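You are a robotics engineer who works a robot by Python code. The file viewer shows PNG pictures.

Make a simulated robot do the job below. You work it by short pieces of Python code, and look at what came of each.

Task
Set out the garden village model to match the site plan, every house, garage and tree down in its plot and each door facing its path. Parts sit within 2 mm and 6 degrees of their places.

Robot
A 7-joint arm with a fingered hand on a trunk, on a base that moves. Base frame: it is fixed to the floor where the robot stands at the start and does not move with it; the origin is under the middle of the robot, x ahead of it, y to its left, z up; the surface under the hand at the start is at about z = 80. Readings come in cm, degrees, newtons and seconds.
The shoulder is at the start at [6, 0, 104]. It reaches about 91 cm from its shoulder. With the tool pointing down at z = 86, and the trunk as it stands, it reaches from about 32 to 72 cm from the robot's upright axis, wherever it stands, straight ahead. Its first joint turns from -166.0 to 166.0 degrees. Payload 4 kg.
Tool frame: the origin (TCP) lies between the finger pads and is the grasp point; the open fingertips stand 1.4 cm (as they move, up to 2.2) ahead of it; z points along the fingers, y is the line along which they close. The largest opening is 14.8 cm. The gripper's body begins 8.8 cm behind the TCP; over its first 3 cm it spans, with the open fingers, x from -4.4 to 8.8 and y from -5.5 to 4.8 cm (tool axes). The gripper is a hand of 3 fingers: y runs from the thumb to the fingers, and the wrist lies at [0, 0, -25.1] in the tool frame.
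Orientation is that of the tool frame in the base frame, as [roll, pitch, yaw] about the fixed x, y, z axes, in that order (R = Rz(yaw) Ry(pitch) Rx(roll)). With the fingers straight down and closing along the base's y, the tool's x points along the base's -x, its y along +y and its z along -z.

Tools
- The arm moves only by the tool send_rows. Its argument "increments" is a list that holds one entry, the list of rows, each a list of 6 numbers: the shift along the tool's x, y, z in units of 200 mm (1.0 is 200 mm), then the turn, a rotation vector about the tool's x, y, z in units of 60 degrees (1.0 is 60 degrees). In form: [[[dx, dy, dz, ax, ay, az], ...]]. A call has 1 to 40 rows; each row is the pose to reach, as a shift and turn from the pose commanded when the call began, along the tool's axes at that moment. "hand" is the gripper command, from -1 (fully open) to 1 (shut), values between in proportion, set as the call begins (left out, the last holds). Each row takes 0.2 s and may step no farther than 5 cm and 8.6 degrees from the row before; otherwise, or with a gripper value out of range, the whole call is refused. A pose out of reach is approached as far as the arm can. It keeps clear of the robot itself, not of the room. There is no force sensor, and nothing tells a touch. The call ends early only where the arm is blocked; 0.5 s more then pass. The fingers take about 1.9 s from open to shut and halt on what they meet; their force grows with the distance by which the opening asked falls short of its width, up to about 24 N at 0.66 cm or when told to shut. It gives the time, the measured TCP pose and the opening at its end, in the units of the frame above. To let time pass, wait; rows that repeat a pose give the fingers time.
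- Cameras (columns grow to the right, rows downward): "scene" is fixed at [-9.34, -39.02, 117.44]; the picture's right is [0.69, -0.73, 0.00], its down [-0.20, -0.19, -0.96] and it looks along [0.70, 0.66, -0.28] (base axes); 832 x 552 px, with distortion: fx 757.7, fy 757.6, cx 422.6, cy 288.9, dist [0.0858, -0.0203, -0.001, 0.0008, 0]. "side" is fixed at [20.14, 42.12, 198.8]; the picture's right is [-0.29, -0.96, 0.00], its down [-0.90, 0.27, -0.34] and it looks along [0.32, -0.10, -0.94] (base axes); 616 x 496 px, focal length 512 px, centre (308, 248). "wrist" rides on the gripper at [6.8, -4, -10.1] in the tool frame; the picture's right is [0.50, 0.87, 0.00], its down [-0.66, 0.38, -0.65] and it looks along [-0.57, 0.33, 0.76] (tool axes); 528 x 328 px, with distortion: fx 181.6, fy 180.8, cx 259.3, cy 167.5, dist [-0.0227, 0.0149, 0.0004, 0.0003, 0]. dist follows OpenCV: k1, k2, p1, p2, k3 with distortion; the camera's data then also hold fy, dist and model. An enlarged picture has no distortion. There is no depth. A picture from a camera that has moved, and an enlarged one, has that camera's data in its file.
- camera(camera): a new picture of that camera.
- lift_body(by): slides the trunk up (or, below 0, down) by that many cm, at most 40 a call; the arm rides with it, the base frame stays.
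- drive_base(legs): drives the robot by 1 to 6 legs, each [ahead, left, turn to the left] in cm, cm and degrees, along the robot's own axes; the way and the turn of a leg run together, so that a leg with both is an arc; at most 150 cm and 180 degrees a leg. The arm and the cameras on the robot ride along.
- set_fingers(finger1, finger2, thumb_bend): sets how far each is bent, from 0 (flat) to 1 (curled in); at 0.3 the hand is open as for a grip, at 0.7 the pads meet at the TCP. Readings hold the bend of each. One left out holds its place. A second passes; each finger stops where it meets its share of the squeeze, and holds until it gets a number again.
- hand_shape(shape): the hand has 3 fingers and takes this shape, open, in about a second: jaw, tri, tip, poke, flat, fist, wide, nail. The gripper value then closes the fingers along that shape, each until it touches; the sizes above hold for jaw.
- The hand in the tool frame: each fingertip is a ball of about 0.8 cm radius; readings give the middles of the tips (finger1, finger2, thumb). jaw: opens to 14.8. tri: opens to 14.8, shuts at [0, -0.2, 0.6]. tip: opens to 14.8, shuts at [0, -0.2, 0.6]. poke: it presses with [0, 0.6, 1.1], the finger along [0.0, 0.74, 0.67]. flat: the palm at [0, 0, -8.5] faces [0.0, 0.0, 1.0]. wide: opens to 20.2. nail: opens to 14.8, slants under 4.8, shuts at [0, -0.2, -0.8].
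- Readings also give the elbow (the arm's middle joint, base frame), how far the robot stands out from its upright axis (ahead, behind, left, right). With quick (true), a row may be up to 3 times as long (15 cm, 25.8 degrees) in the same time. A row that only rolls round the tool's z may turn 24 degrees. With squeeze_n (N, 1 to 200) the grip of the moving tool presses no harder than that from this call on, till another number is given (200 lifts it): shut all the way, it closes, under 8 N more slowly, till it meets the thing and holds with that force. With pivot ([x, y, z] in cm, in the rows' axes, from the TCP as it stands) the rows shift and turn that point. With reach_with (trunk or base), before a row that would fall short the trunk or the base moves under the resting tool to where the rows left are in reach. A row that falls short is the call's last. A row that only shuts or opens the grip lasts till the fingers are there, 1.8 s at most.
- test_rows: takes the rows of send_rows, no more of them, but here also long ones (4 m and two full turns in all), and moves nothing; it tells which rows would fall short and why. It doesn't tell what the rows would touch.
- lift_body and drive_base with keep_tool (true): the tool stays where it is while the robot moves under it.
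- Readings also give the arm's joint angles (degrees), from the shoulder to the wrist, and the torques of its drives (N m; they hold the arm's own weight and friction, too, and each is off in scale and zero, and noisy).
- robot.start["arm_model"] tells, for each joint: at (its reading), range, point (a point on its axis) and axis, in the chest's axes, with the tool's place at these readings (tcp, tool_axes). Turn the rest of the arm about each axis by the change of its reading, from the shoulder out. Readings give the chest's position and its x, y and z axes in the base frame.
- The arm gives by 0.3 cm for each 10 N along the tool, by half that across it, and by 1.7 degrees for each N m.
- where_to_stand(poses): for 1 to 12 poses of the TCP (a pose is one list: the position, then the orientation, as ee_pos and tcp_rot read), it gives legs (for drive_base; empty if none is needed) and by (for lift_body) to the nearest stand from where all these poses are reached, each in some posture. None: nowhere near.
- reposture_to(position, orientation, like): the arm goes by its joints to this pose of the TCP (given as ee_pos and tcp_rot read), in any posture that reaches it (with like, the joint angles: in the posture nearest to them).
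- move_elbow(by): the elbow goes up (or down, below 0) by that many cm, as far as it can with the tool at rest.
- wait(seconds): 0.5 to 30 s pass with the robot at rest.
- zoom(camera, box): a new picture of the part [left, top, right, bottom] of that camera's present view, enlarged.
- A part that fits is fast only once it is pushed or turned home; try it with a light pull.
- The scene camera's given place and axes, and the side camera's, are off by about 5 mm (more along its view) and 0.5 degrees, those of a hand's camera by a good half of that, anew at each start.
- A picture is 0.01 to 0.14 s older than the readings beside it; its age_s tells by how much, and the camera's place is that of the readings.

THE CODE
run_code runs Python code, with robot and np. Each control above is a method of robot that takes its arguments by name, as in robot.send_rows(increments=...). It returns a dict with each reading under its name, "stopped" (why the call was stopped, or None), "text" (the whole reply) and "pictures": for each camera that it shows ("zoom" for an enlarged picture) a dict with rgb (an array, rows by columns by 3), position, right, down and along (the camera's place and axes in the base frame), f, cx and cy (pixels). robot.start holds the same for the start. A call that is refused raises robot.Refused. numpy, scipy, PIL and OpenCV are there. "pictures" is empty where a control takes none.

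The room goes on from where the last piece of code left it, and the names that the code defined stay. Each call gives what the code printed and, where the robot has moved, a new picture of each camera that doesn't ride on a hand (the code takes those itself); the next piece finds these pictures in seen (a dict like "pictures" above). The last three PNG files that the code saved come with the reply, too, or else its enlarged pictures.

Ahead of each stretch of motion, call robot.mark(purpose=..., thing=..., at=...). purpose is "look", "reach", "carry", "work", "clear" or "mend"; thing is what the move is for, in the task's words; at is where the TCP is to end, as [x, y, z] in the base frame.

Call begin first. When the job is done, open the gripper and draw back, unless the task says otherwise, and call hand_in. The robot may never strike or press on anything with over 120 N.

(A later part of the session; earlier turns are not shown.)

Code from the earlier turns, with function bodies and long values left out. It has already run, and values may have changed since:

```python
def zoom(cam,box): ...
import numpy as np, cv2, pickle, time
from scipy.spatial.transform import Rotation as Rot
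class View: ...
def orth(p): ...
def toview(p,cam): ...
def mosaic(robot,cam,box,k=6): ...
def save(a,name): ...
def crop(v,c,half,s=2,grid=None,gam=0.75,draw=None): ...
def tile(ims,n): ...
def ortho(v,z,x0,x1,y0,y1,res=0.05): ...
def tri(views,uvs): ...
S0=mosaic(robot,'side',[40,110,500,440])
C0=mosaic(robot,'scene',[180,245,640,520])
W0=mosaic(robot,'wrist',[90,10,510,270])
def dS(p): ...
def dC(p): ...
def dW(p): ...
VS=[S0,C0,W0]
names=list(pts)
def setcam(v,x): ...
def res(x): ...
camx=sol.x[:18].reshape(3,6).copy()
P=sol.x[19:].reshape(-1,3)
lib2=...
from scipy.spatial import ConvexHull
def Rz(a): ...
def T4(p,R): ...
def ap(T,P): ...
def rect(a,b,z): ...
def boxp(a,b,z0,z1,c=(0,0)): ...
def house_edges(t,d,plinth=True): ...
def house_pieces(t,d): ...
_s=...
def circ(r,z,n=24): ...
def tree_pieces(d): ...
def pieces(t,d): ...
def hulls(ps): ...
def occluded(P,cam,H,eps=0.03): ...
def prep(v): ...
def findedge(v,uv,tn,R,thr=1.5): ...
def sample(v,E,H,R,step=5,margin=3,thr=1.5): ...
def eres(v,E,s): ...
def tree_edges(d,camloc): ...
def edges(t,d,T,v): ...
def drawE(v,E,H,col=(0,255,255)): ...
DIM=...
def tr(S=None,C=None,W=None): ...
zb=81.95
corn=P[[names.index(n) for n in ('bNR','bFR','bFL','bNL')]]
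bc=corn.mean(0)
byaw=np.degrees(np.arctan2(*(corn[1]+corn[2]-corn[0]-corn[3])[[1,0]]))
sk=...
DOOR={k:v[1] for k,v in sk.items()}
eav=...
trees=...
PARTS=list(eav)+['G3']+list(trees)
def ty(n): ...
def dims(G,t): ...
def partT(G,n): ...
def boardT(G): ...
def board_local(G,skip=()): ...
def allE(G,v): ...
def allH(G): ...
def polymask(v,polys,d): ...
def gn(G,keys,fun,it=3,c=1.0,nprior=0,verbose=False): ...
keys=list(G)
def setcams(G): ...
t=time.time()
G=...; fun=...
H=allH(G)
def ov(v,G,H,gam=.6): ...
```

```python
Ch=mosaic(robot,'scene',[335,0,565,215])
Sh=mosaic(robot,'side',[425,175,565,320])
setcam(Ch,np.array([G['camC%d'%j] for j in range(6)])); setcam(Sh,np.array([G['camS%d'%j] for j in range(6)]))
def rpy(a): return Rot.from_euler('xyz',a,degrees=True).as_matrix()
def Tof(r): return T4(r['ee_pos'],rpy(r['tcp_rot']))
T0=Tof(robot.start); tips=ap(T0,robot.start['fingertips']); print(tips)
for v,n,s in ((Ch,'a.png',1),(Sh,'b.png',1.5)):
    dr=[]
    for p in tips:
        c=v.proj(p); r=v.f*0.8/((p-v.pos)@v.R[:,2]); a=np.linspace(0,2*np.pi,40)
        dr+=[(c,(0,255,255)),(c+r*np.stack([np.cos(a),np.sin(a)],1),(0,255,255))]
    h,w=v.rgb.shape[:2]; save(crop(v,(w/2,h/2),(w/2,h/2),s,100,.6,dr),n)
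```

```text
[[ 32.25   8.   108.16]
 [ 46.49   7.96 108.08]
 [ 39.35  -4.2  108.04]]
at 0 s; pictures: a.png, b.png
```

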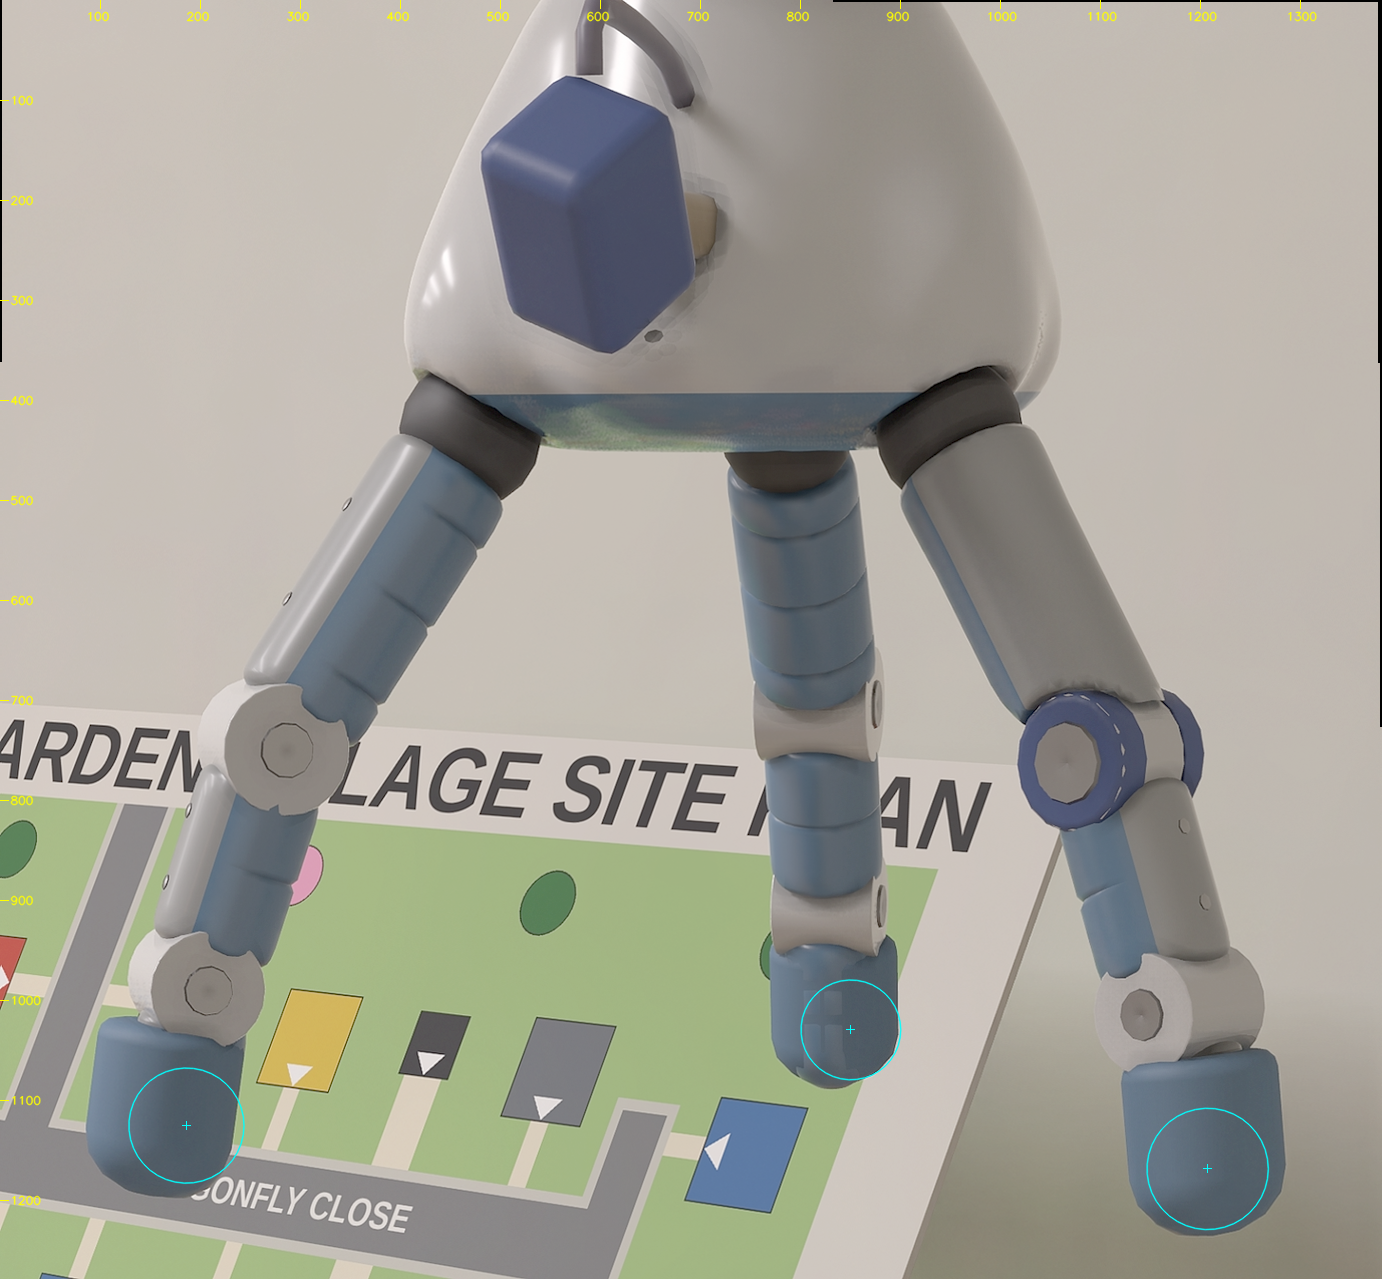

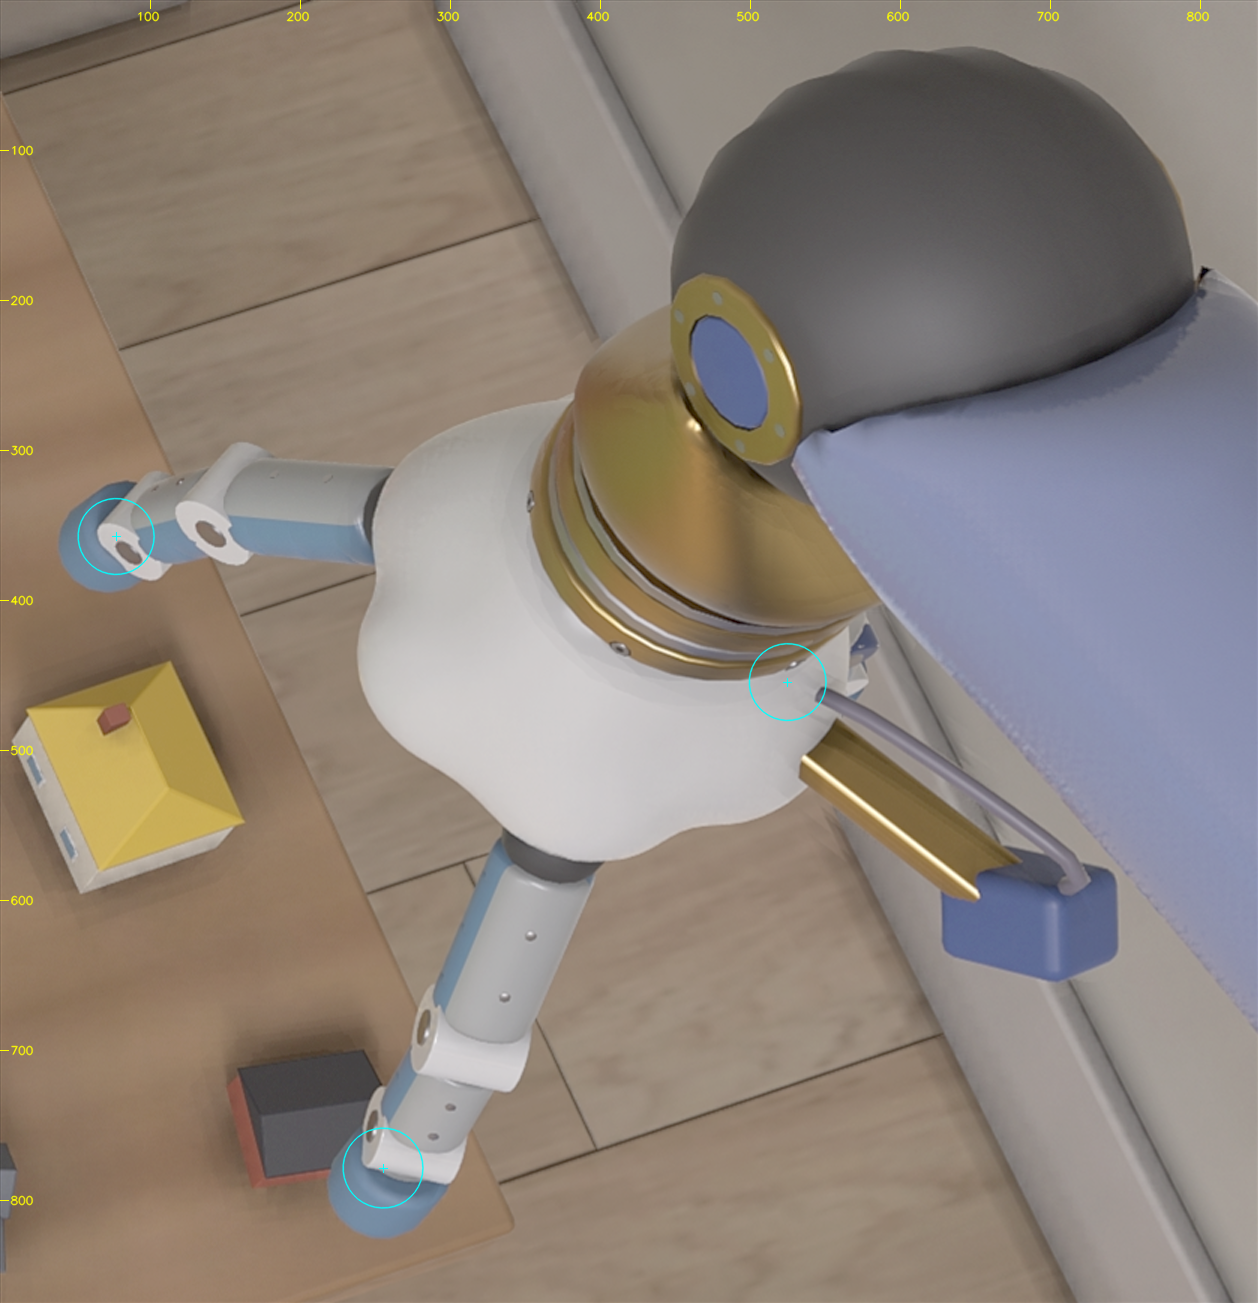

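```python
setcams(G)
Cs=mosaic(robot,'scene',[255,105,520,325],k=3); setcam(Cs,np.array([G['camC%d'%j] for j in range(6)]))
Ss=mosaic(robot,'side',[0,70,290,290],k=3); setcam(Ss,np.array([G['camS%d'%j] for j in range(6)]))
save(Cs.rgb,'a.png'); save(Ss.rgb,'b.png')
print('sign BR',tr(S=(1107,476),C=(1460,380),W=(1156,1183)))
print('sign BL',S0.onz(dS((176,756)),80.3))
print('table',S0.onz(dS([(2179,990),(330,1627),(1729,0),(1000,66)]),80.05))
for p in ([94,31.3,84.5],[86.2,26.5,83.2],[82.8,17,83.2],[67.7,85,86]):
    r=robot.where_to_stand(poses=[p+[180,0,180]]); print(p,r['text'])
r=robot.where_to_stand(poses=[p+[180,0,180] for p in ([86.2,26.5,83.2],[82.8,17,83.2],[58.5,34.4,85],[45.4,69.5,85],[61.3,69.9,85])]); print(r['text'])
```

```text
sign BR (array([74.53, 36.51, 80.54]), array([0.05, 0.05, 0.01]))
sign BL [73.55 84.38 80.3 ]
table [[ 33.7   -5.24  80.05]
 [ 31.39  83.94  80.05]
 [ 92.36  -4.03  80.05]
 [100.11  35.55  80.05]]
[94, 31.3, 84.5] legs: [[37.5, 30.0, 0.0]]
by: 10.0
[86.2, 26.5, 83.2] legs: [[30.0, 30.0, 0.0]]
by: 10.0
[82.8, 17, 83.2] legs: [[30.0, 30.0, 0.0]]
by: 10.0
[67.7, 85, 86] legs: [[30.0, 45.0, 0.0]]
by: 10.0
legs: [[37.5, 30.0, 0.0], [0.0, 0.0, 15.0]]
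by: -20.0
at 0 s; pictures: scene, side, a.png, b.png
```

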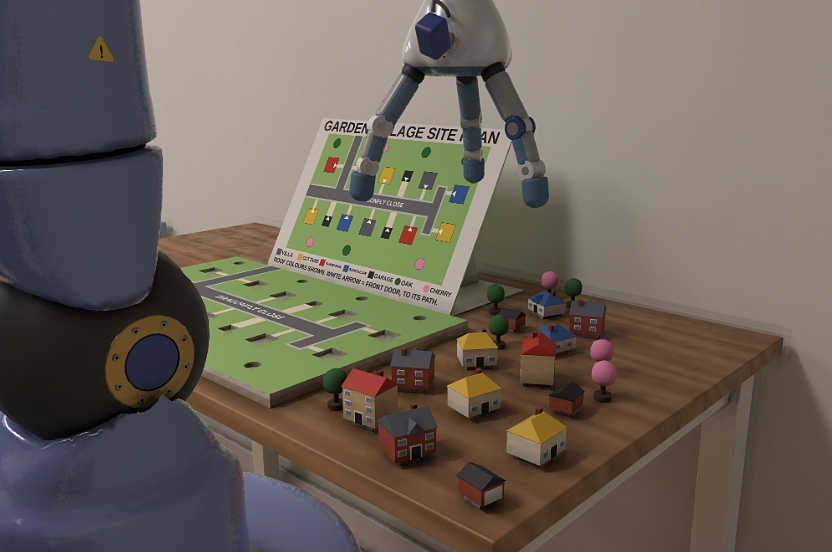

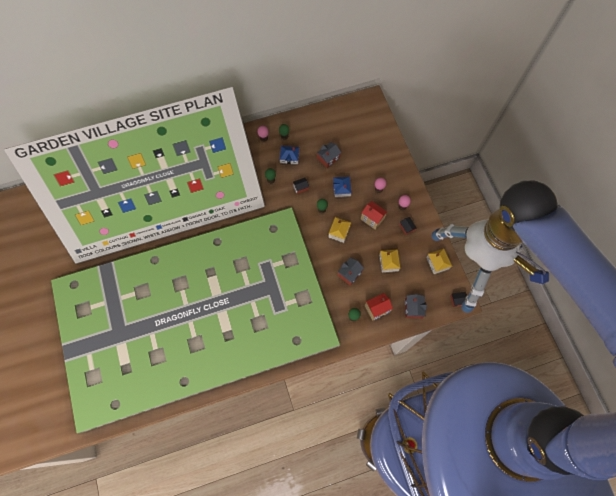

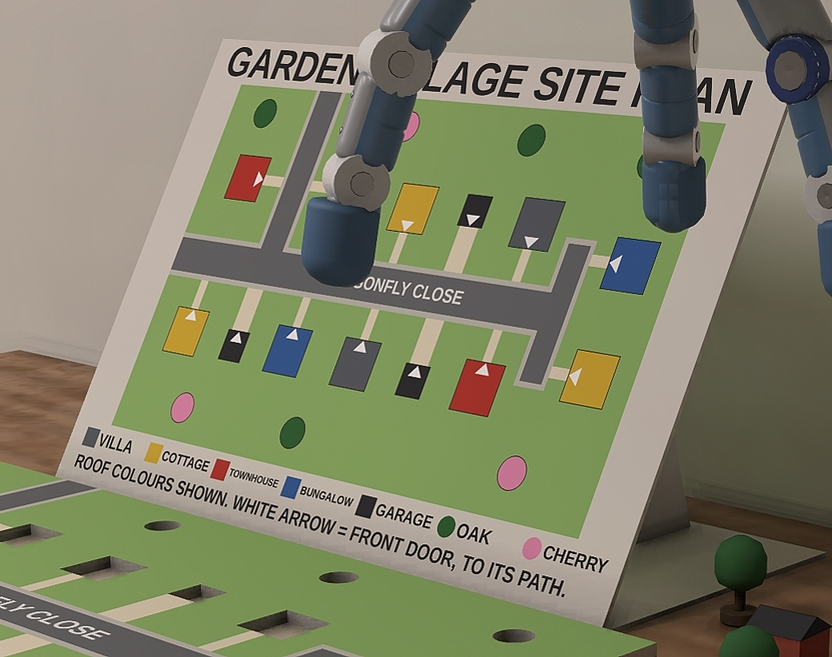

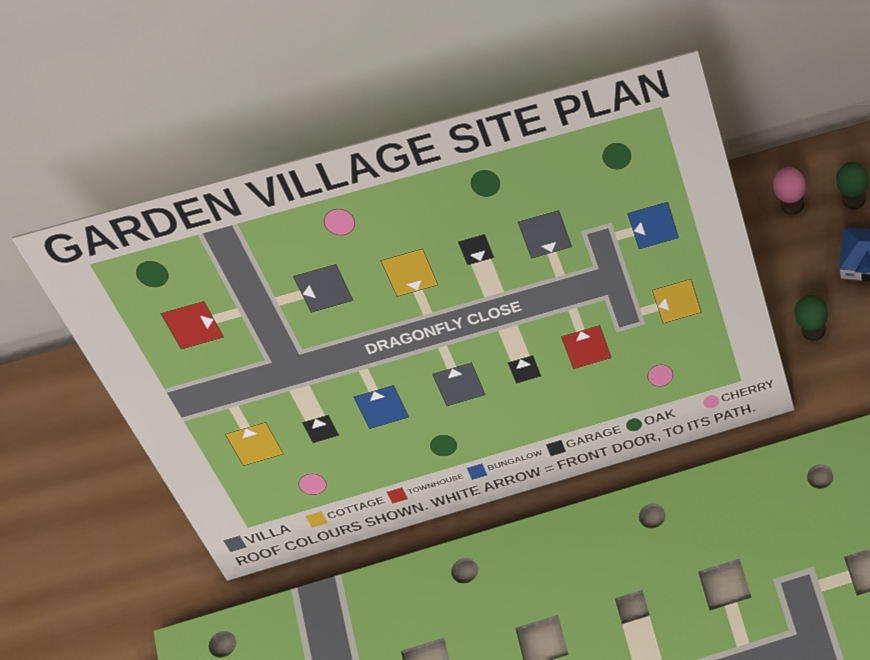

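```python
print('sign TL',tri([Cs,Ss],[(223,39),(12,238)]),'TR',tri([Cs,Ss],[(795,80),(698,50)]))
Sb=mosaic(robot,'side',[330,330,616,496],k=3); setcam(Sb,np.array([G['camS%d'%j] for j in range(6)]))
Cb=mosaic(robot,'scene',[0,280,420,552],k=2); setcam(Cb,np.array([G['camC%d'%j] for j in range(6)]))
for v,n in ((Sb,'a.png'),(Cb,'b.png')):
    dr=[]
    for z,r,c,col in ((88,9,(6,0),(255,0,0)),(80,15,(0,0),(0,255,0)),(80,20,(0,0),(0,255,255)),(70,20,(0,0),(255,255,0)),(15,27,(0,0),(255,0,255))):
        Pp=circ(r,z,60)+[c[0],c[1],0]; Pp=np.r_[Pp,Pp[:1]]; dr.append((v.proj(Pp),col))
    h,w=v.rgb.shape[:2]; save(crop(v,(w/2,h/2),(w/2,h/2),1.5,100,.6,dr),n)
```

```text
sign TL (array([ 89.38,  84.63, 108.1 ]), [0.026925432933579466, 0.026925432933618317]) TR (array([ 90.55,  36.92, 107.86]), [0.17780410141625758, 0.1778041014162579])
at 0 s; pictures: a.png, b.png
```

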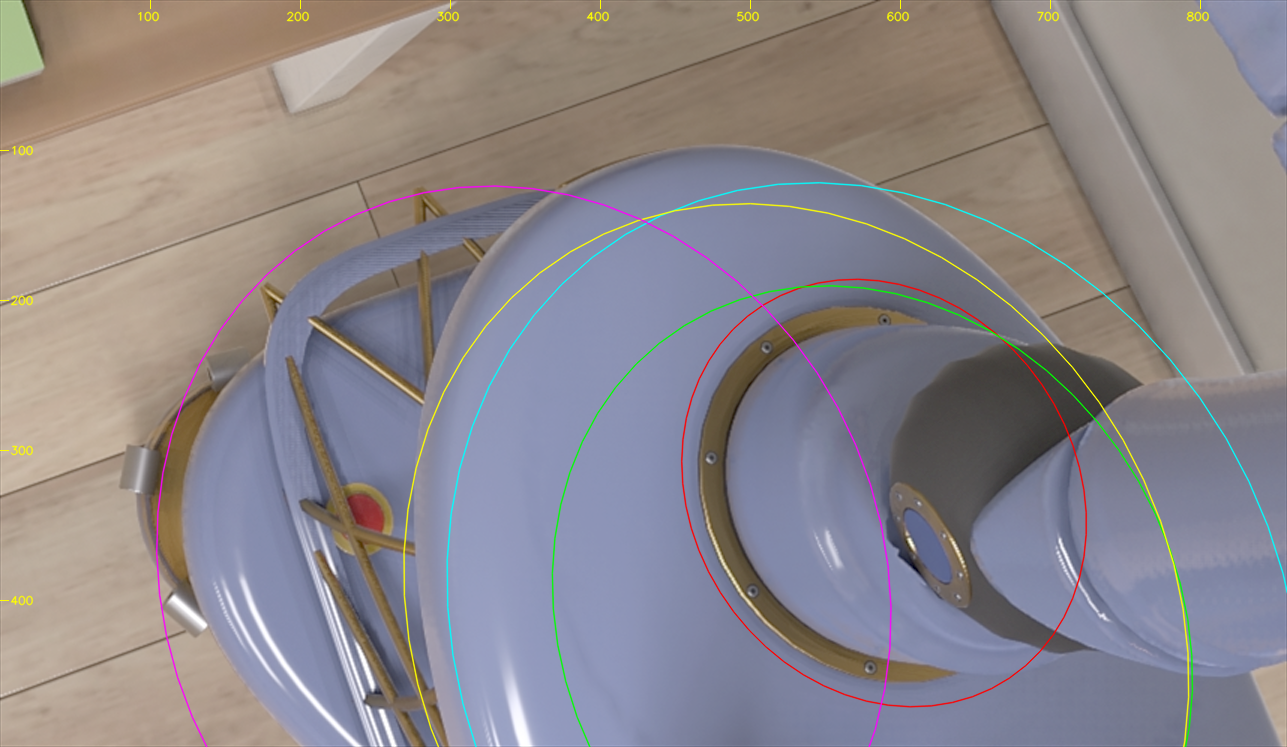

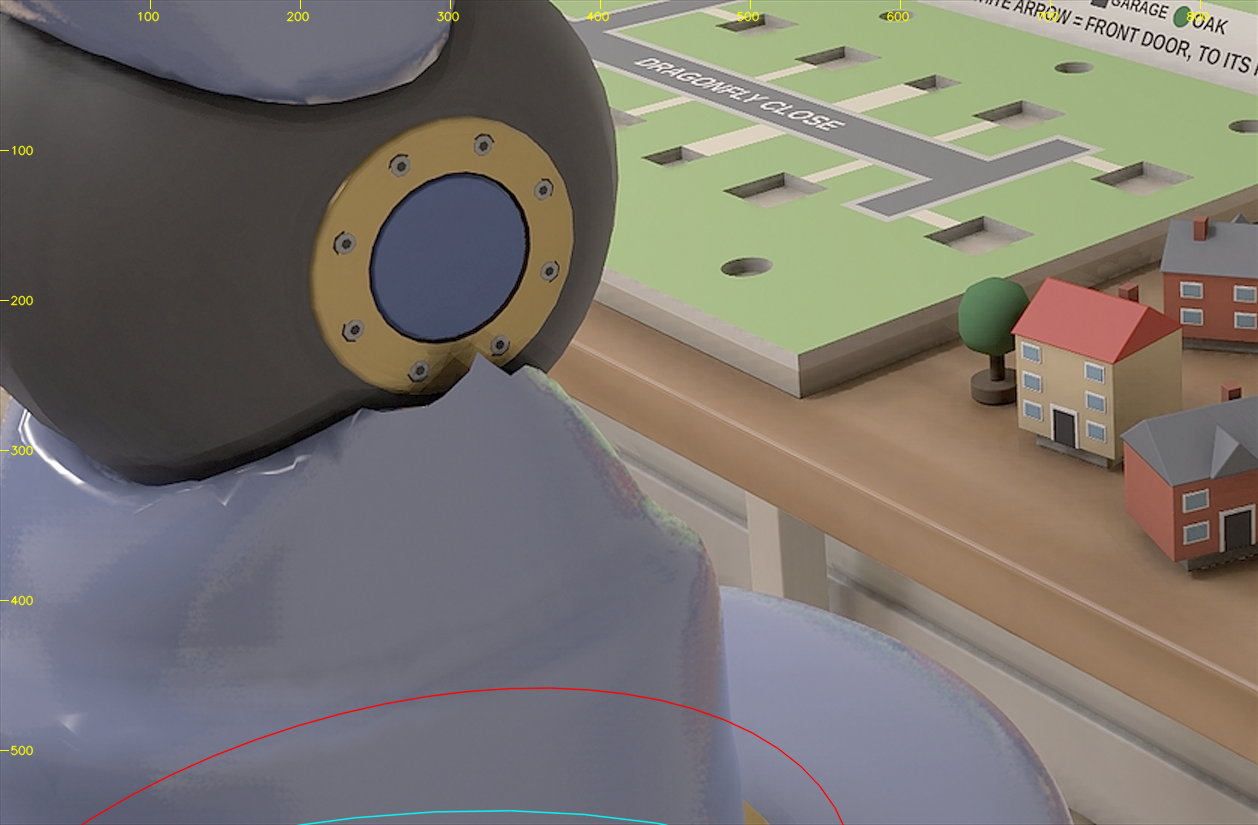

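```python
o=np.array([(555,190),(600,168),(640,156),(690,147),(740,146),(800,155),(880,187),(480,260),(430,390),(416,550)])/1.5
for z in (78,86): print(z,Sb.onz(o,z)[:,:2].tolist().__repr__()[:0],np.round(Sb.onz(o,z)[:,:2],1).tolist())
print('scissor',[np.round(Sb.onz(np.array([(420,188),(265,287)])/1.5,z),1).tolist() for z in (30,50)])
print('leg foot',Sb.onz(np.array([(292,113),(275,66),(345,100)])/1.5,0))
side=toview(seen['side'],'side'); setcam(side,np.array([G['camS%d'%j] for j in range(6)]))
print('left leg',side.onz([(95,447),(93,460)],0))
print('wall y',S0.onz(dS([(2120,290),(2230,510),(1900,370)]),0))
print(Cb.onz(np.array([(740,590),(880,630),(1000,720),(1065,815)])/1.5,85))
```

```text
78  [[22.6, 6.1], [23.0, 3.4], [22.9, 1.2], [22.6, -1.4], [21.9, -3.9], [20.5, -6.6], [17.9, -9.9], [20.5, 11.0], [15.4, 15.8], [8.7, 19.1]]
86  [[22.4, 8.4], [22.8, 6.0], [22.7, 3.9], [22.4, 1.5], [21.7, -0.8], [20.5, -3.4], [18.0, -6.4], [20.5, 13.1], [15.7, 17.5], [9.5, 20.6]]
scissor [[[26.6, 1.0, 30.0], [23.5, 13.9, 30.0]], [[25.8, 5.8, 50.0], [23.1, 17.2, 50.0]]]
leg foot [[36.83  1.78  0.  ]
 [41.    1.78  0.  ]
 [36.53 -2.93  0.  ]]
left leg [[ 37.81 116.77   0.  ]
 [ 33.69 118.15   0.  ]]
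wall y [[102.66 -57.68   0.  ]
 [ 80.26 -58.25   0.  ]
 [101.05 -36.15   0.  ]]
[[21.24 11.19 85.  ]
 [22.66  6.6  85.  ]
 [22.13  0.87 85.  ]
 [20.62 -3.34 85.  ]]
at 0 s; pictures: none, as the robot has not moved
```

```python
setcams(G)
Tb=boardT(G); sc=0.996
X,Y=np.meshgrid(np.arange(19,-19,-.04),np.arange(31,-31,-.04),indexing='ij')
uv=S0.proj(ap(Tb,np.stack([X*sc+.115,Y*sc,0*X],-1))).astype(np.float32)
O=cv2.remap(S0.rgb,uv[...,0],uv[...,1],cv2.INTER_CUBIC)
g=cv2.GaussianBlur(O.astype(np.float32),(0,0),.8)
def trans(line,co):
    d=np.linalg.norm(line[2:]-line[:-2],axis=1); i=[k for k in range(1,len(d)-1) if d[k]>12 and d[k]>=d[k-1] and d[k]>d[k+1]]
    return [round(float(co[k+1]+(co[1]-co[0])*(d[k-1]-d[k+1])/(2*(d[k-1]-2*d[k]+d[k+1]))),2) for k in i]
for x in (13,5.0,3.6,-3.6,-5,8.5):
    i=int(round((19-x)/.04)); print('x',x,trans(g[i-2:i+3].mean(0),Y[0]))
for y in (28,13,-10,-19.5,-22.7,20.5):
    j=int(round((31-y)/.04)); print('y',y,trans(g[:,j-2:j+3].mean(1),X[:,0]))
save(O,'a.png')
```

```text
x 13 [30.0, 19.04, 18.53, 15.51, 15.0, -23.53, -24.51, -30.01, -30.34]
x 5.0 [30.01, 19.04, 18.52, 15.51, 15.0, 1.51, 0.47, -5.38, -7.61, -13.49, -14.53, -17.79, -18.29, -20.7, -21.2, -23.76, -23.89, -24.63, -26.92, -27.25, -30.01, -30.38]
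x 3.6 [30.01, 19.04, 18.52, 15.51, 15.0, 1.51, 0.47, -5.37, -7.61, -13.49, -14.53, -17.79, -18.29, -20.69, -21.21, -23.76, -23.89, -24.64, -26.33, -27.21, -30.01, -30.34]
x -3.6 [30.01, 25.03, 24.0, 18.33, 16.09, 10.54, 9.48, 1.51, 0.47, -5.38, -7.61, -13.49, -14.53, -17.79, -18.29, -20.69, -21.2, -23.76, -23.9, -27.22, -30.01, -30.37]
x -5 [30.01, 25.03, 24.0, 18.33, 16.09, 10.54, 9.48, 1.51, 0.47, -5.38, -7.61, -13.49, -14.53, -17.79, -18.29, -20.7, -21.2, -23.76, -23.89, -24.6, -27.24, -30.01, -30.33, -30.4]
x 8.5 [30.01, 25.74, 25.49, 22.26, 19.04, 18.52, 15.51, 15.0, 11.74, 11.58, 10.78, 8.26, 2.75, 2.61, -0.74, -5.36, -5.55, -7.64, -12.25, -12.4, -15.74, -30.01, -30.39]
y 28 [18.0, 2.2, 1.7, -1.71, -2.21, -17.99, -18.11, -18.24]
y 13 [18.01, 9.03, 7.97, 2.21, 1.7, -1.7, -2.21, -18.02, -18.1, -18.24]
y -10 [18.01, 16.09, 15.81, 14.29, 14.09, 13.92, 2.21, 1.71, -1.7, -2.2, -18.1, -18.24]
y -19.5 [18.01, 6.71, 6.2, -6.2, -6.7, -18.1, -18.24]
y -22.7 [18.31, 18.01, 5.51, 4.47, -4.49, -5.53, -17.98, -18.1, -18.24]
y 20.5 [18.01, 9.03, 7.97, 2.21, 1.7, -1.7, -2.21, -13.84, -15.48, -15.77, -17.99, -18.11, -18.24]
at 0 s; pictures: a.png
```

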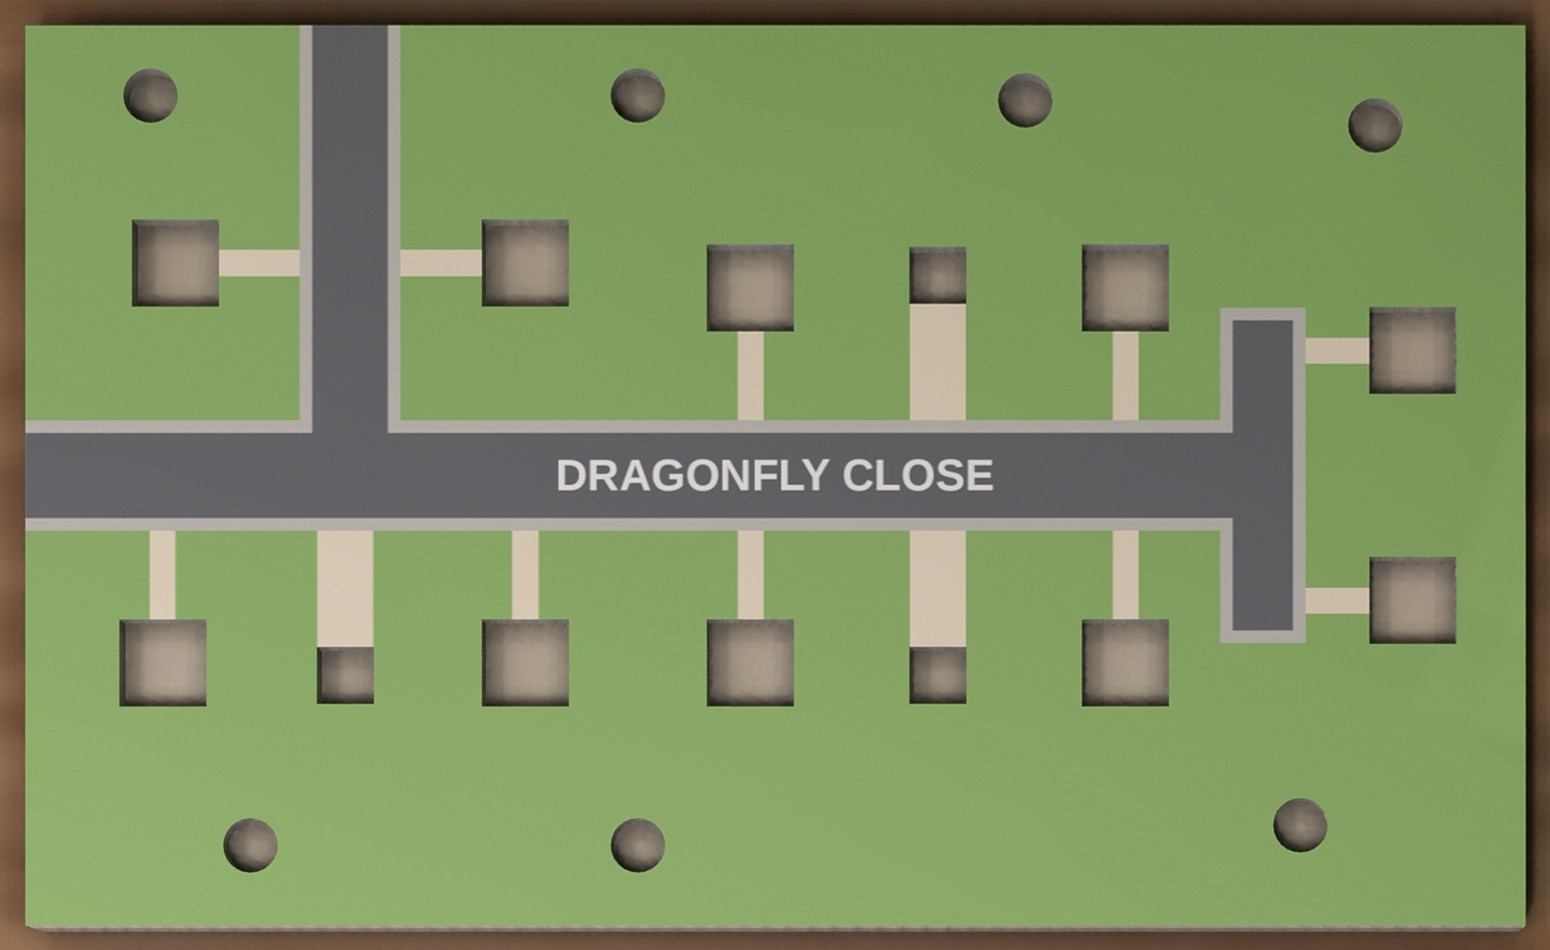

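```python
SK={'Ra':(8.5,24),'Va':(8.5,10),'Ya':(7.5,1),'Ga':(8,-6.5),'Vb':(7.5,-14),'Ba':(5,-25.5),'Yb':(-5,-25.5),'Yc':(-7.5,24.5),'Gb':(-8,17.2),'Bb':(-7.5,10),'Vc':(-7.5,1),'Gc':(-8,-6.5),'Rb':(-7.5,-14),
'oa':(15.2,25),'ca':(15.2,5.5),'ob':(15,-10),'oc':(14,-24),'cb':(-14.8,21),'od':(-14.8,5.5),'cc':(-14,-21)}
print('check',max(np.hypot((G[k+'.x']-.115)/.996-SK[k][0],G[k+'.y']/.996-SK[k][1]) for k in SK))
def mkboard(sH=1.74,sG=1.14,sT=1.09):
    e=[];lab=[]
    def line(a,b,l):
        a=np.r_[a,0.];b=np.r_[b,0.]; n=max(1,int(np.linalg.norm(b-a)/5))
        for k in range(n): e.append((a+(b-a)*k/n,a+(b-a)*(k+1)/n)); lab.append(l)
    def poly(p,l):
        for a,b in zip(p[:-1],p[1:]): line(a,b,l)
    poly([(-18,30),(18,30),(18,-30),(-18,-30)],'rim')
    for w,a,b,c,d,t in ((2.205,19.035,15.0,-17.79,-21.2,6.705),(1.703,18.525,15.51,-18.29,-20.7,6.2)):
        poly([(w,30),(w,a),(18,a)],'road'); poly([(18,b),(w,b),(w,c),(t,c),(t,d),(-t,d),(-t,c),(-w,c),(-w,30)],'road')
    for k,(x,y) in SK.items():
        if ty(k)=='T': K=circ(sT*1.01,0,16)[:,:2]+(x,y)
        else:
            s=sG if k[0]=='G' else sH; K=rect(s,s,0)[:,:2]+(x,y); h=1.12 if k[0]=='G' else .52
            for q in (h,-h):
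                if DOOR[k] in (0,180): line((x-np.sign(x)*s,y+q),(np.sign(x)*2.2,y+q),'road')
                else: line((x+q,y+np.sign(DOOR[k])*s),(x+q,{'Ra':19.03,'Va':15.0}.get(k,-21.2)),'road')
        poly(np.r_[K,K[:1]],k)
    return np.array(e),np.array(lab)
def allE(G,v): return np.concatenate([ap(boardT(G),mkb(G))]+[edges(ty(n),dims(G,ty(n)),partT(G,n),v) for n in PARTS])
_c={}
def mkb(G):
    k=(G['sH'],G['sG'],G['sT'])
    if k not in _c: _c[k]=mkboard(*k)[0]
    return _c[k]
G['bL'],G['bW']=18,30
G['bx']+=.115
for k in SK: G[k+'.x'],G[k+'.y']=SK[k]
# the same layout, with the scale put right about the wrist camera
c0=W0.pos.copy(); f=1/.996
for n in PARTS: G[n+'.x']=c0[0]+(G[n+'.x']-c0[0])*f; G[n+'.y']=c0[1]+(G[n+'.y']-c0[1])*f
G['bx']=c0[0]+(G['bx']-c0[0])*f; G['by']=c0[1]+(G['by']-c0[1])*f; G['bz']=c0[2]+(G['bz']-c0[2])*f; G['zt']=c0[2]+(G['zt']-c0[2])*f
for v,c in ((S0,'S'),(C0,'C')):
    p=c0+(v.pos-c0)*f-v.pos0
    for j in range(3): G['cam%s%d'%(c,j)]=p[j]
dz=0.7-G['Y:hp']; G['zt']-=dz
for k in list(G):
    if k[1:] in (':he',':hr',':hp',':hc'): G[k]+=dz
keys=[k for k in G if not (k[:2] in SK and '.' in k) and k not in ('bL','bW','Y:hp','V:p','R:p','B:p','V:hp','R:hp','B:hp','G:hp')]
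for R in (5,3,3):
    setcams(G); H=allH(G); smp=[sample(v,allE(G,v),H,R,step=7) for v in VS]
    G,A=gn(G,keys,fun,1,c=R/4,nprior=18); r=fun(G); print(R,len(r),np.median(abs(r)))
print({k:round(float(v),3) for k,v in G.items() if '.' not in k})
setcam(Ch,np.array([G['camC%d'%j] for j in range(6)]))
# finger 1's joints: in its own plane, 0.9 cm toward the camera
for az,pp in ((30,[(470,430),(287,750),(208,991),(160,1195),(243,1060),(95,1060)]),(270,[(950,425),(1068,762),(1142,1015)])):
    er=T0[:3,:3]@[np.cos(np.radians(az)),np.sin(np.radians(az)),0]; et=np.cross(T0[:3,2],er); et*=np.sign(et@(Ch.pos-T0[:3,3]))
    for k,p in enumerate(pp):
        d=Ch.ray(p); o=.9 if k in (1,2) else 0; s=((T0[:3,3]+o*et-Ch.pos)@et)/(d@et); q=Ch.pos+s*d-T0[:3,3]; print(az,np.round([q@er,q@T0[:3,2]],2))
```

```text
check 0.010263202247614003
5 10989 0.17513962032240865
3 10985 0.15740280333597342
3 10973 0.15524965931024012
{'zt': 79.861, 'bx': 53.147, 'by': 59.964, 'bz': 81.716, 'byaw': 1.213, 'bL': 18.0, 'bW': 30.0, 'sH': 1.742, 'sG': 1.14, 'sT': 1.091, 'Y:ex': 2.094, 'Y:ey': 2.405, 'Y:wx': 1.987, 'Y:wy': 2.29, 'Y:he': 3.088, 'Y:hr': 4.596, 'Y:rl': 1.142, 'Y:p': 1.699, 'Y:hp': 0.7, 'V:ex': 2.071, 'V:ey': 2.399, 'V:wx': 1.991, 'V:wy': 2.285, 'V:he': 3.493, 'V:hr': 4.979, 'V:rl': 2.38, 'V:p': 1.6, 'V:hp': 0.909, 'R:ex': 2.097, 'R:ey': 2.393, 'R:wx': 1.992, 'R:wy': 2.288, 'R:he': 4.475, 'R:hr': 5.982, 'R:rl': 2.372, 'R:p': 1.6, 'R:hp': 0.909, 'B:ex': 2.101, 'B:ey': 2.4, 'B:wx': 1.991, 'B:wy': 2.29, 'B:he': 2.383, 'B:hr': 3.883, 'B:rl': 0.793, 'B:p': 1.6, 'B:hp': 0.909, 'G:ex': 1.692, 'G:ey': 1.498, 'G:wx': 1.592, 'G:wy': 1.384, 'G:he': 2.28, 'G:hr': 3.192, 'G:rl': 1.661, 'G:p': 1.099, 'G:hp': 0.909, 'T:r': 1.44, 'T:rz': 1.606, 'T:hc': 3.215, 'T:p': 1.056, 'T:hp': 0.673, 'T:rt': 0.295, 'camS0':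 -0.144, 'camS1': -0.096, 'camS2': -0.135, 'camS3': -0.036, 'camS4': -0.138, 'camS5': -0.349, 'camC0': -0.68, 'camC1': -0.531, 'camC2': 0.385, 'camC3': 0.066, 'camC4': 0.338, 'camC5': 0.623, 'camW0': 0.206, 'camW1': 0.157, 'camW2': -0.063, 'camW3': -0.232, 'camW4': 0.093, 'camW5': -0.12}
30 [ 4.   -8.68]
30 [ 6.84 -4.54]
30 [ 8.01 -1.34]
30 [8.57 1.59]
30 [ 7.34 -0.25]
30 [ 9.43 -0.34]
270 [ 3.57 -8.73]
270 [ 6.39 -4.52]
270 [ 7.71 -1.35]
at 0 s; pictures: none, as the robot has not moved
```

```python
lib3 = r'''
inv=np.linalg.inv
def rpy(a): return Rot.from_euler('xyz',a,degrees=True).as_matrix()
def Tof(r): return T4(r['ee_pos'],rpy(r['tcp_rot']))
def rv(R): return np.degrees(Rot.from_matrix(R).as_rotvec())
def Rv(a): return Rot.from_rotvec(np.radians(a)).as_matrix()
def dT(x): return T4(x[:3],Rv(x[3:6]))
def v6(T): return np.r_[T[:3,3],rv(T[:3,:3])]
def wrap(a): return (a+180)%360-180
def down(psi):
    y=np.array([np.cos(np.radians(psi)),np.sin(np.radians(psi)),0]); z=np.array([0,0,-1.]); return np.stack([np.cross(y,z),y,z],1)
def psi_of(R):
    z=R[:,2]; a=np.cross(z,[0,0,-1.]); s=np.linalg.norm(a); Q=Rv(a/s*np.degrees(np.arcsin(min(s,1)))) if s>1e-9 else np.eye(3)
    y=Q@R[:,1]; return np.degrees(np.arctan2(y[1],y[0])),-rv(Q)
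def tipz(r): return 0.6+0.8*(1-((r-4.5)/3.7)**2)
def hand_val(r): return float(np.clip(1-2*(2*(r-0.8))/14.8,-1,1))
AZ=np.radians([30,150,270])
def finger_joints(r):
    B=np.array([3.85,-8.7]); D=np.array([r-.34,tipz(r)-1.95]); L1,L2=5.05,3.45; d=np.linalg.norm(D-B); u=(D-B)/d
    a=min((L1**2-L2**2+d*d)/(2*d),L1); h=max(np.sqrt(L1**2-a*a),.45); K=B+a*u+h*np.array([u[1],-u[0]])
    return B,K,D,np.array([r+.05,tipz(r)-.05])
def hand_spheres(r,body=True):
    S=[]
    for az,rr in zip(AZ,np.broadcast_to(r,3)):
        B,K,D,Tp=finger_joints(rr); e=lambda p,q:[p[0]*np.cos(az),p[0]*np.sin(az),p[1],q]
        S+=[e(B+(K-B)*t,.98) for t in np.linspace(0,.85,7)]+[e(K,1.2)]+[e(K+(D-K)*t,.88) for t in (.25,.5,.75)]+[e(D,1.05)]+[e(Tp-[0,t],1.03) for t in (0,.4,.8)]
    if body:
        S+=[[3.3*np.cos(a),3.3*np.sin(a),z,1.8] for a in np.arange(12)*np.pi/6 for z in (-10.3,-12.5)]
        S+=[[0,0,-15,4.6],[0,0,-19,4.3],[0,0,-22,4.3],[0,0,-25.1,5.2],[7.4,-4.4,-11.1,2.2],[7.9,-4.7,-12.4,2.2],[5.5,-3.2,-13,1.5]]
    return np.array(S)
def sdist(P,eq): return (P@eq[:,:3].T+eq[:,3]).max(1)
def smoothstep(t): t=np.clip(t,0,1); return t*t*(3-2*t)
def rounded(pts,rad):
    pts=[np.array(p,float) for p in pts]; out=[pts[0]]
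    for i in range(1,len(pts)-1):
        a,b,c=pts[i-1:i+2]; la,lc=np.linalg.norm(a-b),np.linalg.norm(c-b); ra,rc=rad[i-1]
        ra=min(ra,la*(1 if i==1 else .5)); rc=min(rc,lc*(1 if i==len(pts)-2 else .5))
        p,q=b+(a-b)/la*ra,b+(c-b)/lc*rc
        out+=[(1-t)**2*p+2*t*(1-t)*b+t*t*q for t in np.linspace(0,1,40)]
    out=np.array(out+[pts[-1]]); s=np.r_[0,np.cumsum(np.linalg.norm(np.diff(out,axis=0),axis=1))]
    u=np.linspace(0,s[-1],500); return np.stack([np.interp(u,s,out[:,k]) for k in range(3)],1),u
def timed(Ps,Rs,v0=.14,v1=.12,acc=.3,vmax=1.):
    dp=np.linalg.norm(np.diff(Ps,axis=0),axis=1); da=np.degrees((Rs[:-1].inv()*Rs[1:]).magnitude())
    ds=np.maximum(np.maximum(dp/4.6,da/8.2),1e-7); s=np.r_[0,np.cumsum(ds)]; m=(s[1:]+s[:-1])/2
    v=np.minimum(vmax,np.minimum(np.sqrt(v0**2+acc*m),np.sqrt(v1**2+acc*.6*(s[-1]-m))))
    t=np.r_[0,np.cumsum(ds/v)]; n=int(np.ceil(t[-1])); k=np.interp(np.arange(1,n+1)/n*t[-1],t,np.arange(len(t)))
    out=[]
    for x in k:
        i=min(int(x),len(Ps)-2); f=x-i
        out.append(T4(Ps[i]*(1-f)+Ps[i+1]*f,(Rs[i]*Rot.from_rotvec((Rs[i].inv()*Rs[i+1]).as_rotvec()*f)).as_matrix()))
    return out
def arc(A,B,zc,dpsi=None,via=(),up=(0,0,1),dn=(0,0,1),s0=1.5,s1=1.5,rc=7,**kw):
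    """A -> up to zc -> over -> down to B, with round corners; the hand turns on the way"""
    a,b=A[:3,3],B[:3,3]; up=np.array(up,float)/up[2]; dn=np.array(dn,float)/dn[2]
    z0,z1=np.broadcast_to(zc,2); pts=[a]; rad=[]; l0=l1=0
    if z0>a[2]+.1: pts.append(a+up*(z0-a[2])); l0=np.linalg.norm(pts[-1]-a); rad.append((max(l0-s0,.05),rc))
    for p in via: pts.append(np.array(p,float)); rad.append((15,15))
    if z1>b[2]+.1: pts.append(b+dn*(z1-b[2])); l1=np.linalg.norm(pts[-1]-b); rad.append((rc,max(l1-s1,.05)))
    pts.append(b); Ps,u=rounded(pts,rad)
    p0,t0=psi_of(A[:3,:3]); p1,t1=psi_of(B[:3,:3])
    if dpsi is None: dpsi=wrap(p1-p0)
    else: dpsi=dpsi+wrap(p1-p0-dpsi)
    x=np.clip((u-l0*.8)/(u[-1]-l1*.8-l0*.8),0,1); f=.5*x+.5*smoothstep(x)
    Rs=Rot.from_matrix(np.array([Rv(t0*(1-g)+t1*g)@down(p0+dpsi*g) for g in f]))
    return timed(Ps,Rs,**kw)
def line(A,B,**kw):
    f=np.linspace(0,1,100); w=rv(A[:3,:3].T@B[:3,:3])
    return timed(A[:3,3]+np.outer(f,B[:3,3]-A[:3,3]),Rot.from_matrix(np.array([A[:3,:3]@Rv(w*g) for g in f])),**kw)
def rows_of(A,Ts):
    Ai=inv(A); out=[]
    for T in Ts:
        x=v6(Ai@T); out.append([float(a) for a in np.r_[x[:3]/20,x[3:]/60]])
    return out
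def sphere_mask(v,C,rad,pad=6):
    """C: world centres; marks the pixels that the spheres cover"""
    m=np.zeros(v.rgb.shape[:2],np.uint8); th=np.arange(20)*np.pi/10
    for c,r in zip(C,rad):
        d=c-v.pos; L=np.linalg.norm(d)
        if L<r*1.05: continue
        u=d/L; a=np.cross(u,[.3,.5,.81]); a/=np.linalg.norm(a); b=np.cross(u,a)
        Q=v.pos+u*(L-r*r/L)+r*np.sqrt(1-r*r/L/L)*(np.cos(th)[:,None]*a+np.sin(th)[:,None]*b)
        if ((Q-v.pos)@v.R[:,2]).min()<.3: continue
        cv2.fillConvexPoly(m,np.clip(v.proj(Q),-2e4,2e4).astype(np.int32),1)
    return cv2.dilate(m,np.ones((2*pad+1,2*pad+1)))>0 if pad else m>0
def camT(v): return T4(v.pos,v.R)
def setT(v,T): v.pos=T[:3,3].copy(); v.R=T[:3,:3].copy()
def solve6(fun,n=6,c=1.,prior=None,it=2):
    x=np.zeros(n)
    for _ in range(it):
        r=fun(x); J=np.stack([(fun(x+1e-3*e)-r)/1e-3 for e in np.eye(n)],1); dx=np.zeros(n); Pm=np.eye(n)*1e-2 if prior is None else np.diag(1/np.asarray(prior,float)**2)
        for _ in range(8):
            w=1/(1+((r+J@dx)/c)**2); A=J.T@(J*w[:,None])+Pm; dx=-np.linalg.solve(A,J.T@(w*r)+Pm@x)
        x=x+dx
    return x,fun(x),A
'''
open('lib3.py','w').write(lib3); exec(lib3)
BE,BL=mkboard(1.742,1.14,1.091)
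DM={t:dims(G,t) for t in DIM}
TB=boardT(G); POSE={n:partT(G,n) for n in PARTS}; ZT=G['zt']
setcams(G); FIX={'side':camT(S0),'scene':camT(C0)}
# the sign, its foot plate and its prop (scene frame)
sg=np.array([[74.6,36.5,80.2],[73.6,84.7,80.2],[89.6,85,108.2],[90.7,36.9,108.2]])
STATIC={'sign':np.r_[sg,sg+[.6,0,-.3]],'foot':np.array([[x,y,z] for x in (74.5,95) for y in (36.3,85) for z in (79.8,80.4)]),
 'board':ap(TB,boxp(18,30,-1.85,0)),'table':np.array([[x,y,z] for x in (32.5,101) for y in (-5,130) for z in (76,ZT)])}
print('foot corner',C0.onz(dC((1863,243)),80.3),'prop',C0.onz(dC((1616,196)),80.3))
STH={k:hulls([p])[0] for k,p in STATIC.items()}
def partH(n,T=None): return hulls([ap(POSE[n] if T is None else T,p) for p in pieces(ty(n),DM[ty(n)])])
def clear(Ts,r,skip=(),held=None,show=4,poses=None,sub=3):
    poses=poses or POSE; S=hand_spheres(r); out={}
    Tl=[]
    for A,B in zip(Ts[:-1],Ts[1:]):
        w=v6(inv(A)@B); Tl+=[A@dT(w*k/sub) for k in range(sub)]
    Tl.append(Ts[-1])
    P=np.concatenate([ap(T,S[:,:3]) for T in Tl]); rad=np.tile(S[:,3],len(Tl)); idx=np.repeat(np.arange(len(Tl)),len(S))
    if held:
        V=np.concatenate(pieces(ty(held[0]),DM[ty(held[0])])); Ph=np.concatenate([ap(T@held[1],V) for T in Tl]); ih=np.repeat(np.arange(len(Tl)),len(V))
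    for n in list(poses)+list(STH):
        if n in skip or (held and n==held[0]): continue
        Hs=[STH[n]] if n in STH else partH(n,poses[n])
        d=np.min([sdist(P,e) for e in Hs],0)-rad; k=d.argmin(); out[n]=(round(float(d[k]),2),round(idx[k]/sub,1))
        if held and n not in ('table','board'):
            d=np.min([sdist(Ph,e) for e in Hs],0); k=d.argmin(); out[n+'*']=(round(float(d[k]),2),round(ih[k]/sub,1))
    return sorted(out.items(),key=lambda a:a[1][0])[:show]
# grip frames in a part's own frame
GR={'Y':(.66,2.25,3.46),'V':(.66,2.65,3.46),'R':(.66,3.55,3.46),'B':(.66,2.0,3.46),'G':(.457,2.0,2.66),'T':(0,2.75,2.25)}
def gripT(t,side):
    """side: direction of the tool's y (thumb to fingers) in the part's frame"""
    d,h,r=GR[t]; R=down(side); return T4(R[:,1]*d+[0,0,h+tipz(r)],R)
def sockT(k): return TB@T4([*SK[k],-0.7],Rz(DOOR[k]))
for n in PARTS:
    t=ty(n); sides={'G':(90,270),'T':range(0,120,20)}.get(t,(0,180))
    print(n,[(s,clear([POSE[n]@gripT(t,s)],GR[t][2]+.75,skip=(n,'table'),show=1)[0][0],clear([POSE[n]@gripT(t,s)],GR[t][2]+.75,skip=(n,'table'),show=1)[0][1][0]) for s in sides])
```

```text
foot corner [94.42 36.75 80.3 ] prop [93.3  46.24 80.3 ]
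B1 [(0, 'G1', 0.66), (180, 'sign', -0.86)]
B2 [(0, 'V1', -0.13), (180, 'V1', 0.95)]
V1 [(0, 'B1', 1.35), (180, 'B2', 0.64)]
V2 [(0, 'Y1', 0.56), (180, 'Y2', 0.39)]
V3 [(0, 'R2', 0.94), (180, 'R2', 0.21)]
Y1 [(0, 'R1', -0.18), (180, 'R1', 0.63)]
Y2 [(0, 'G2', 0.85), (180, 'V2', 0.33)]
Y3 [(0, 'G3', 1.61), (180, 'Y2', 1.84)]
R1 [(0, 'G2', 1.08), (180, 'Y1', 1.09)]
R2 [(0, 'V3', 0.16), (180, 'o4', 0.46)]
G1 [(90, 'B1', 0.81), (270, 'B1', 0.7)]
G2 [(90, 'Y2', 0.34), (270, 'c3', 0.33)]
G3 [(90, 'V3', 0.68), (270, 'V3', 1.15)]
c1 [(0, 'sign', 0.28), (20, 'sign', 0.05), (40, 'sign', 0.06), (60, 'sign', 0.28), (80, 'o1', 0.0), (100, 'sign', 0.28)]
o1 [(0, 'B1', 0.02), (20, 'c1', 0.0), (40, 'c1', 0.48), (60, 'B1', 0.27), (80, 'B1', -0.02), (100, 'B1', -0.1)]
o2 [(0, 'sign', -1.02), (20, 'sign', -1.37), (40, 'sign', -1.22), (60, 'sign', -1.24), (80, 'sign', -1.37), (100, 'sign', -1.22)]
o3 [(0, 'B2', -0.12), (20, 'Y1', -0.51), (40, 'Y1', -0.28), (60, 'Y1', 0.53), (80, 'G1', 0.89), (100, 'B2', 0.3)]
c2 [(0, 'R1', 0.41), (20, 'R1', 0.74), (40, 'R1', 1.03), (60, 'R1', 0.49), (80, 'R1', 0.01), (100, 'R1', 0.06)]
c3 [(0, 'G2', -0.05), (20, 'G2', -0.05), (40, 'R1', 0.01), (60, 'R1', 0.18), (80, 'G2', 0.98), (100, 'G2', 0.31)]
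o4 [(0, 'R2', -0.33), (20, 'R2', 0.11), (40, 'R2', 0.71), (60, 'R2', -0.02), (80, 'R2', -0.65), (100, 'R2', -0.55)]
at 0 s; pictures: none, as the robot has not moved
```

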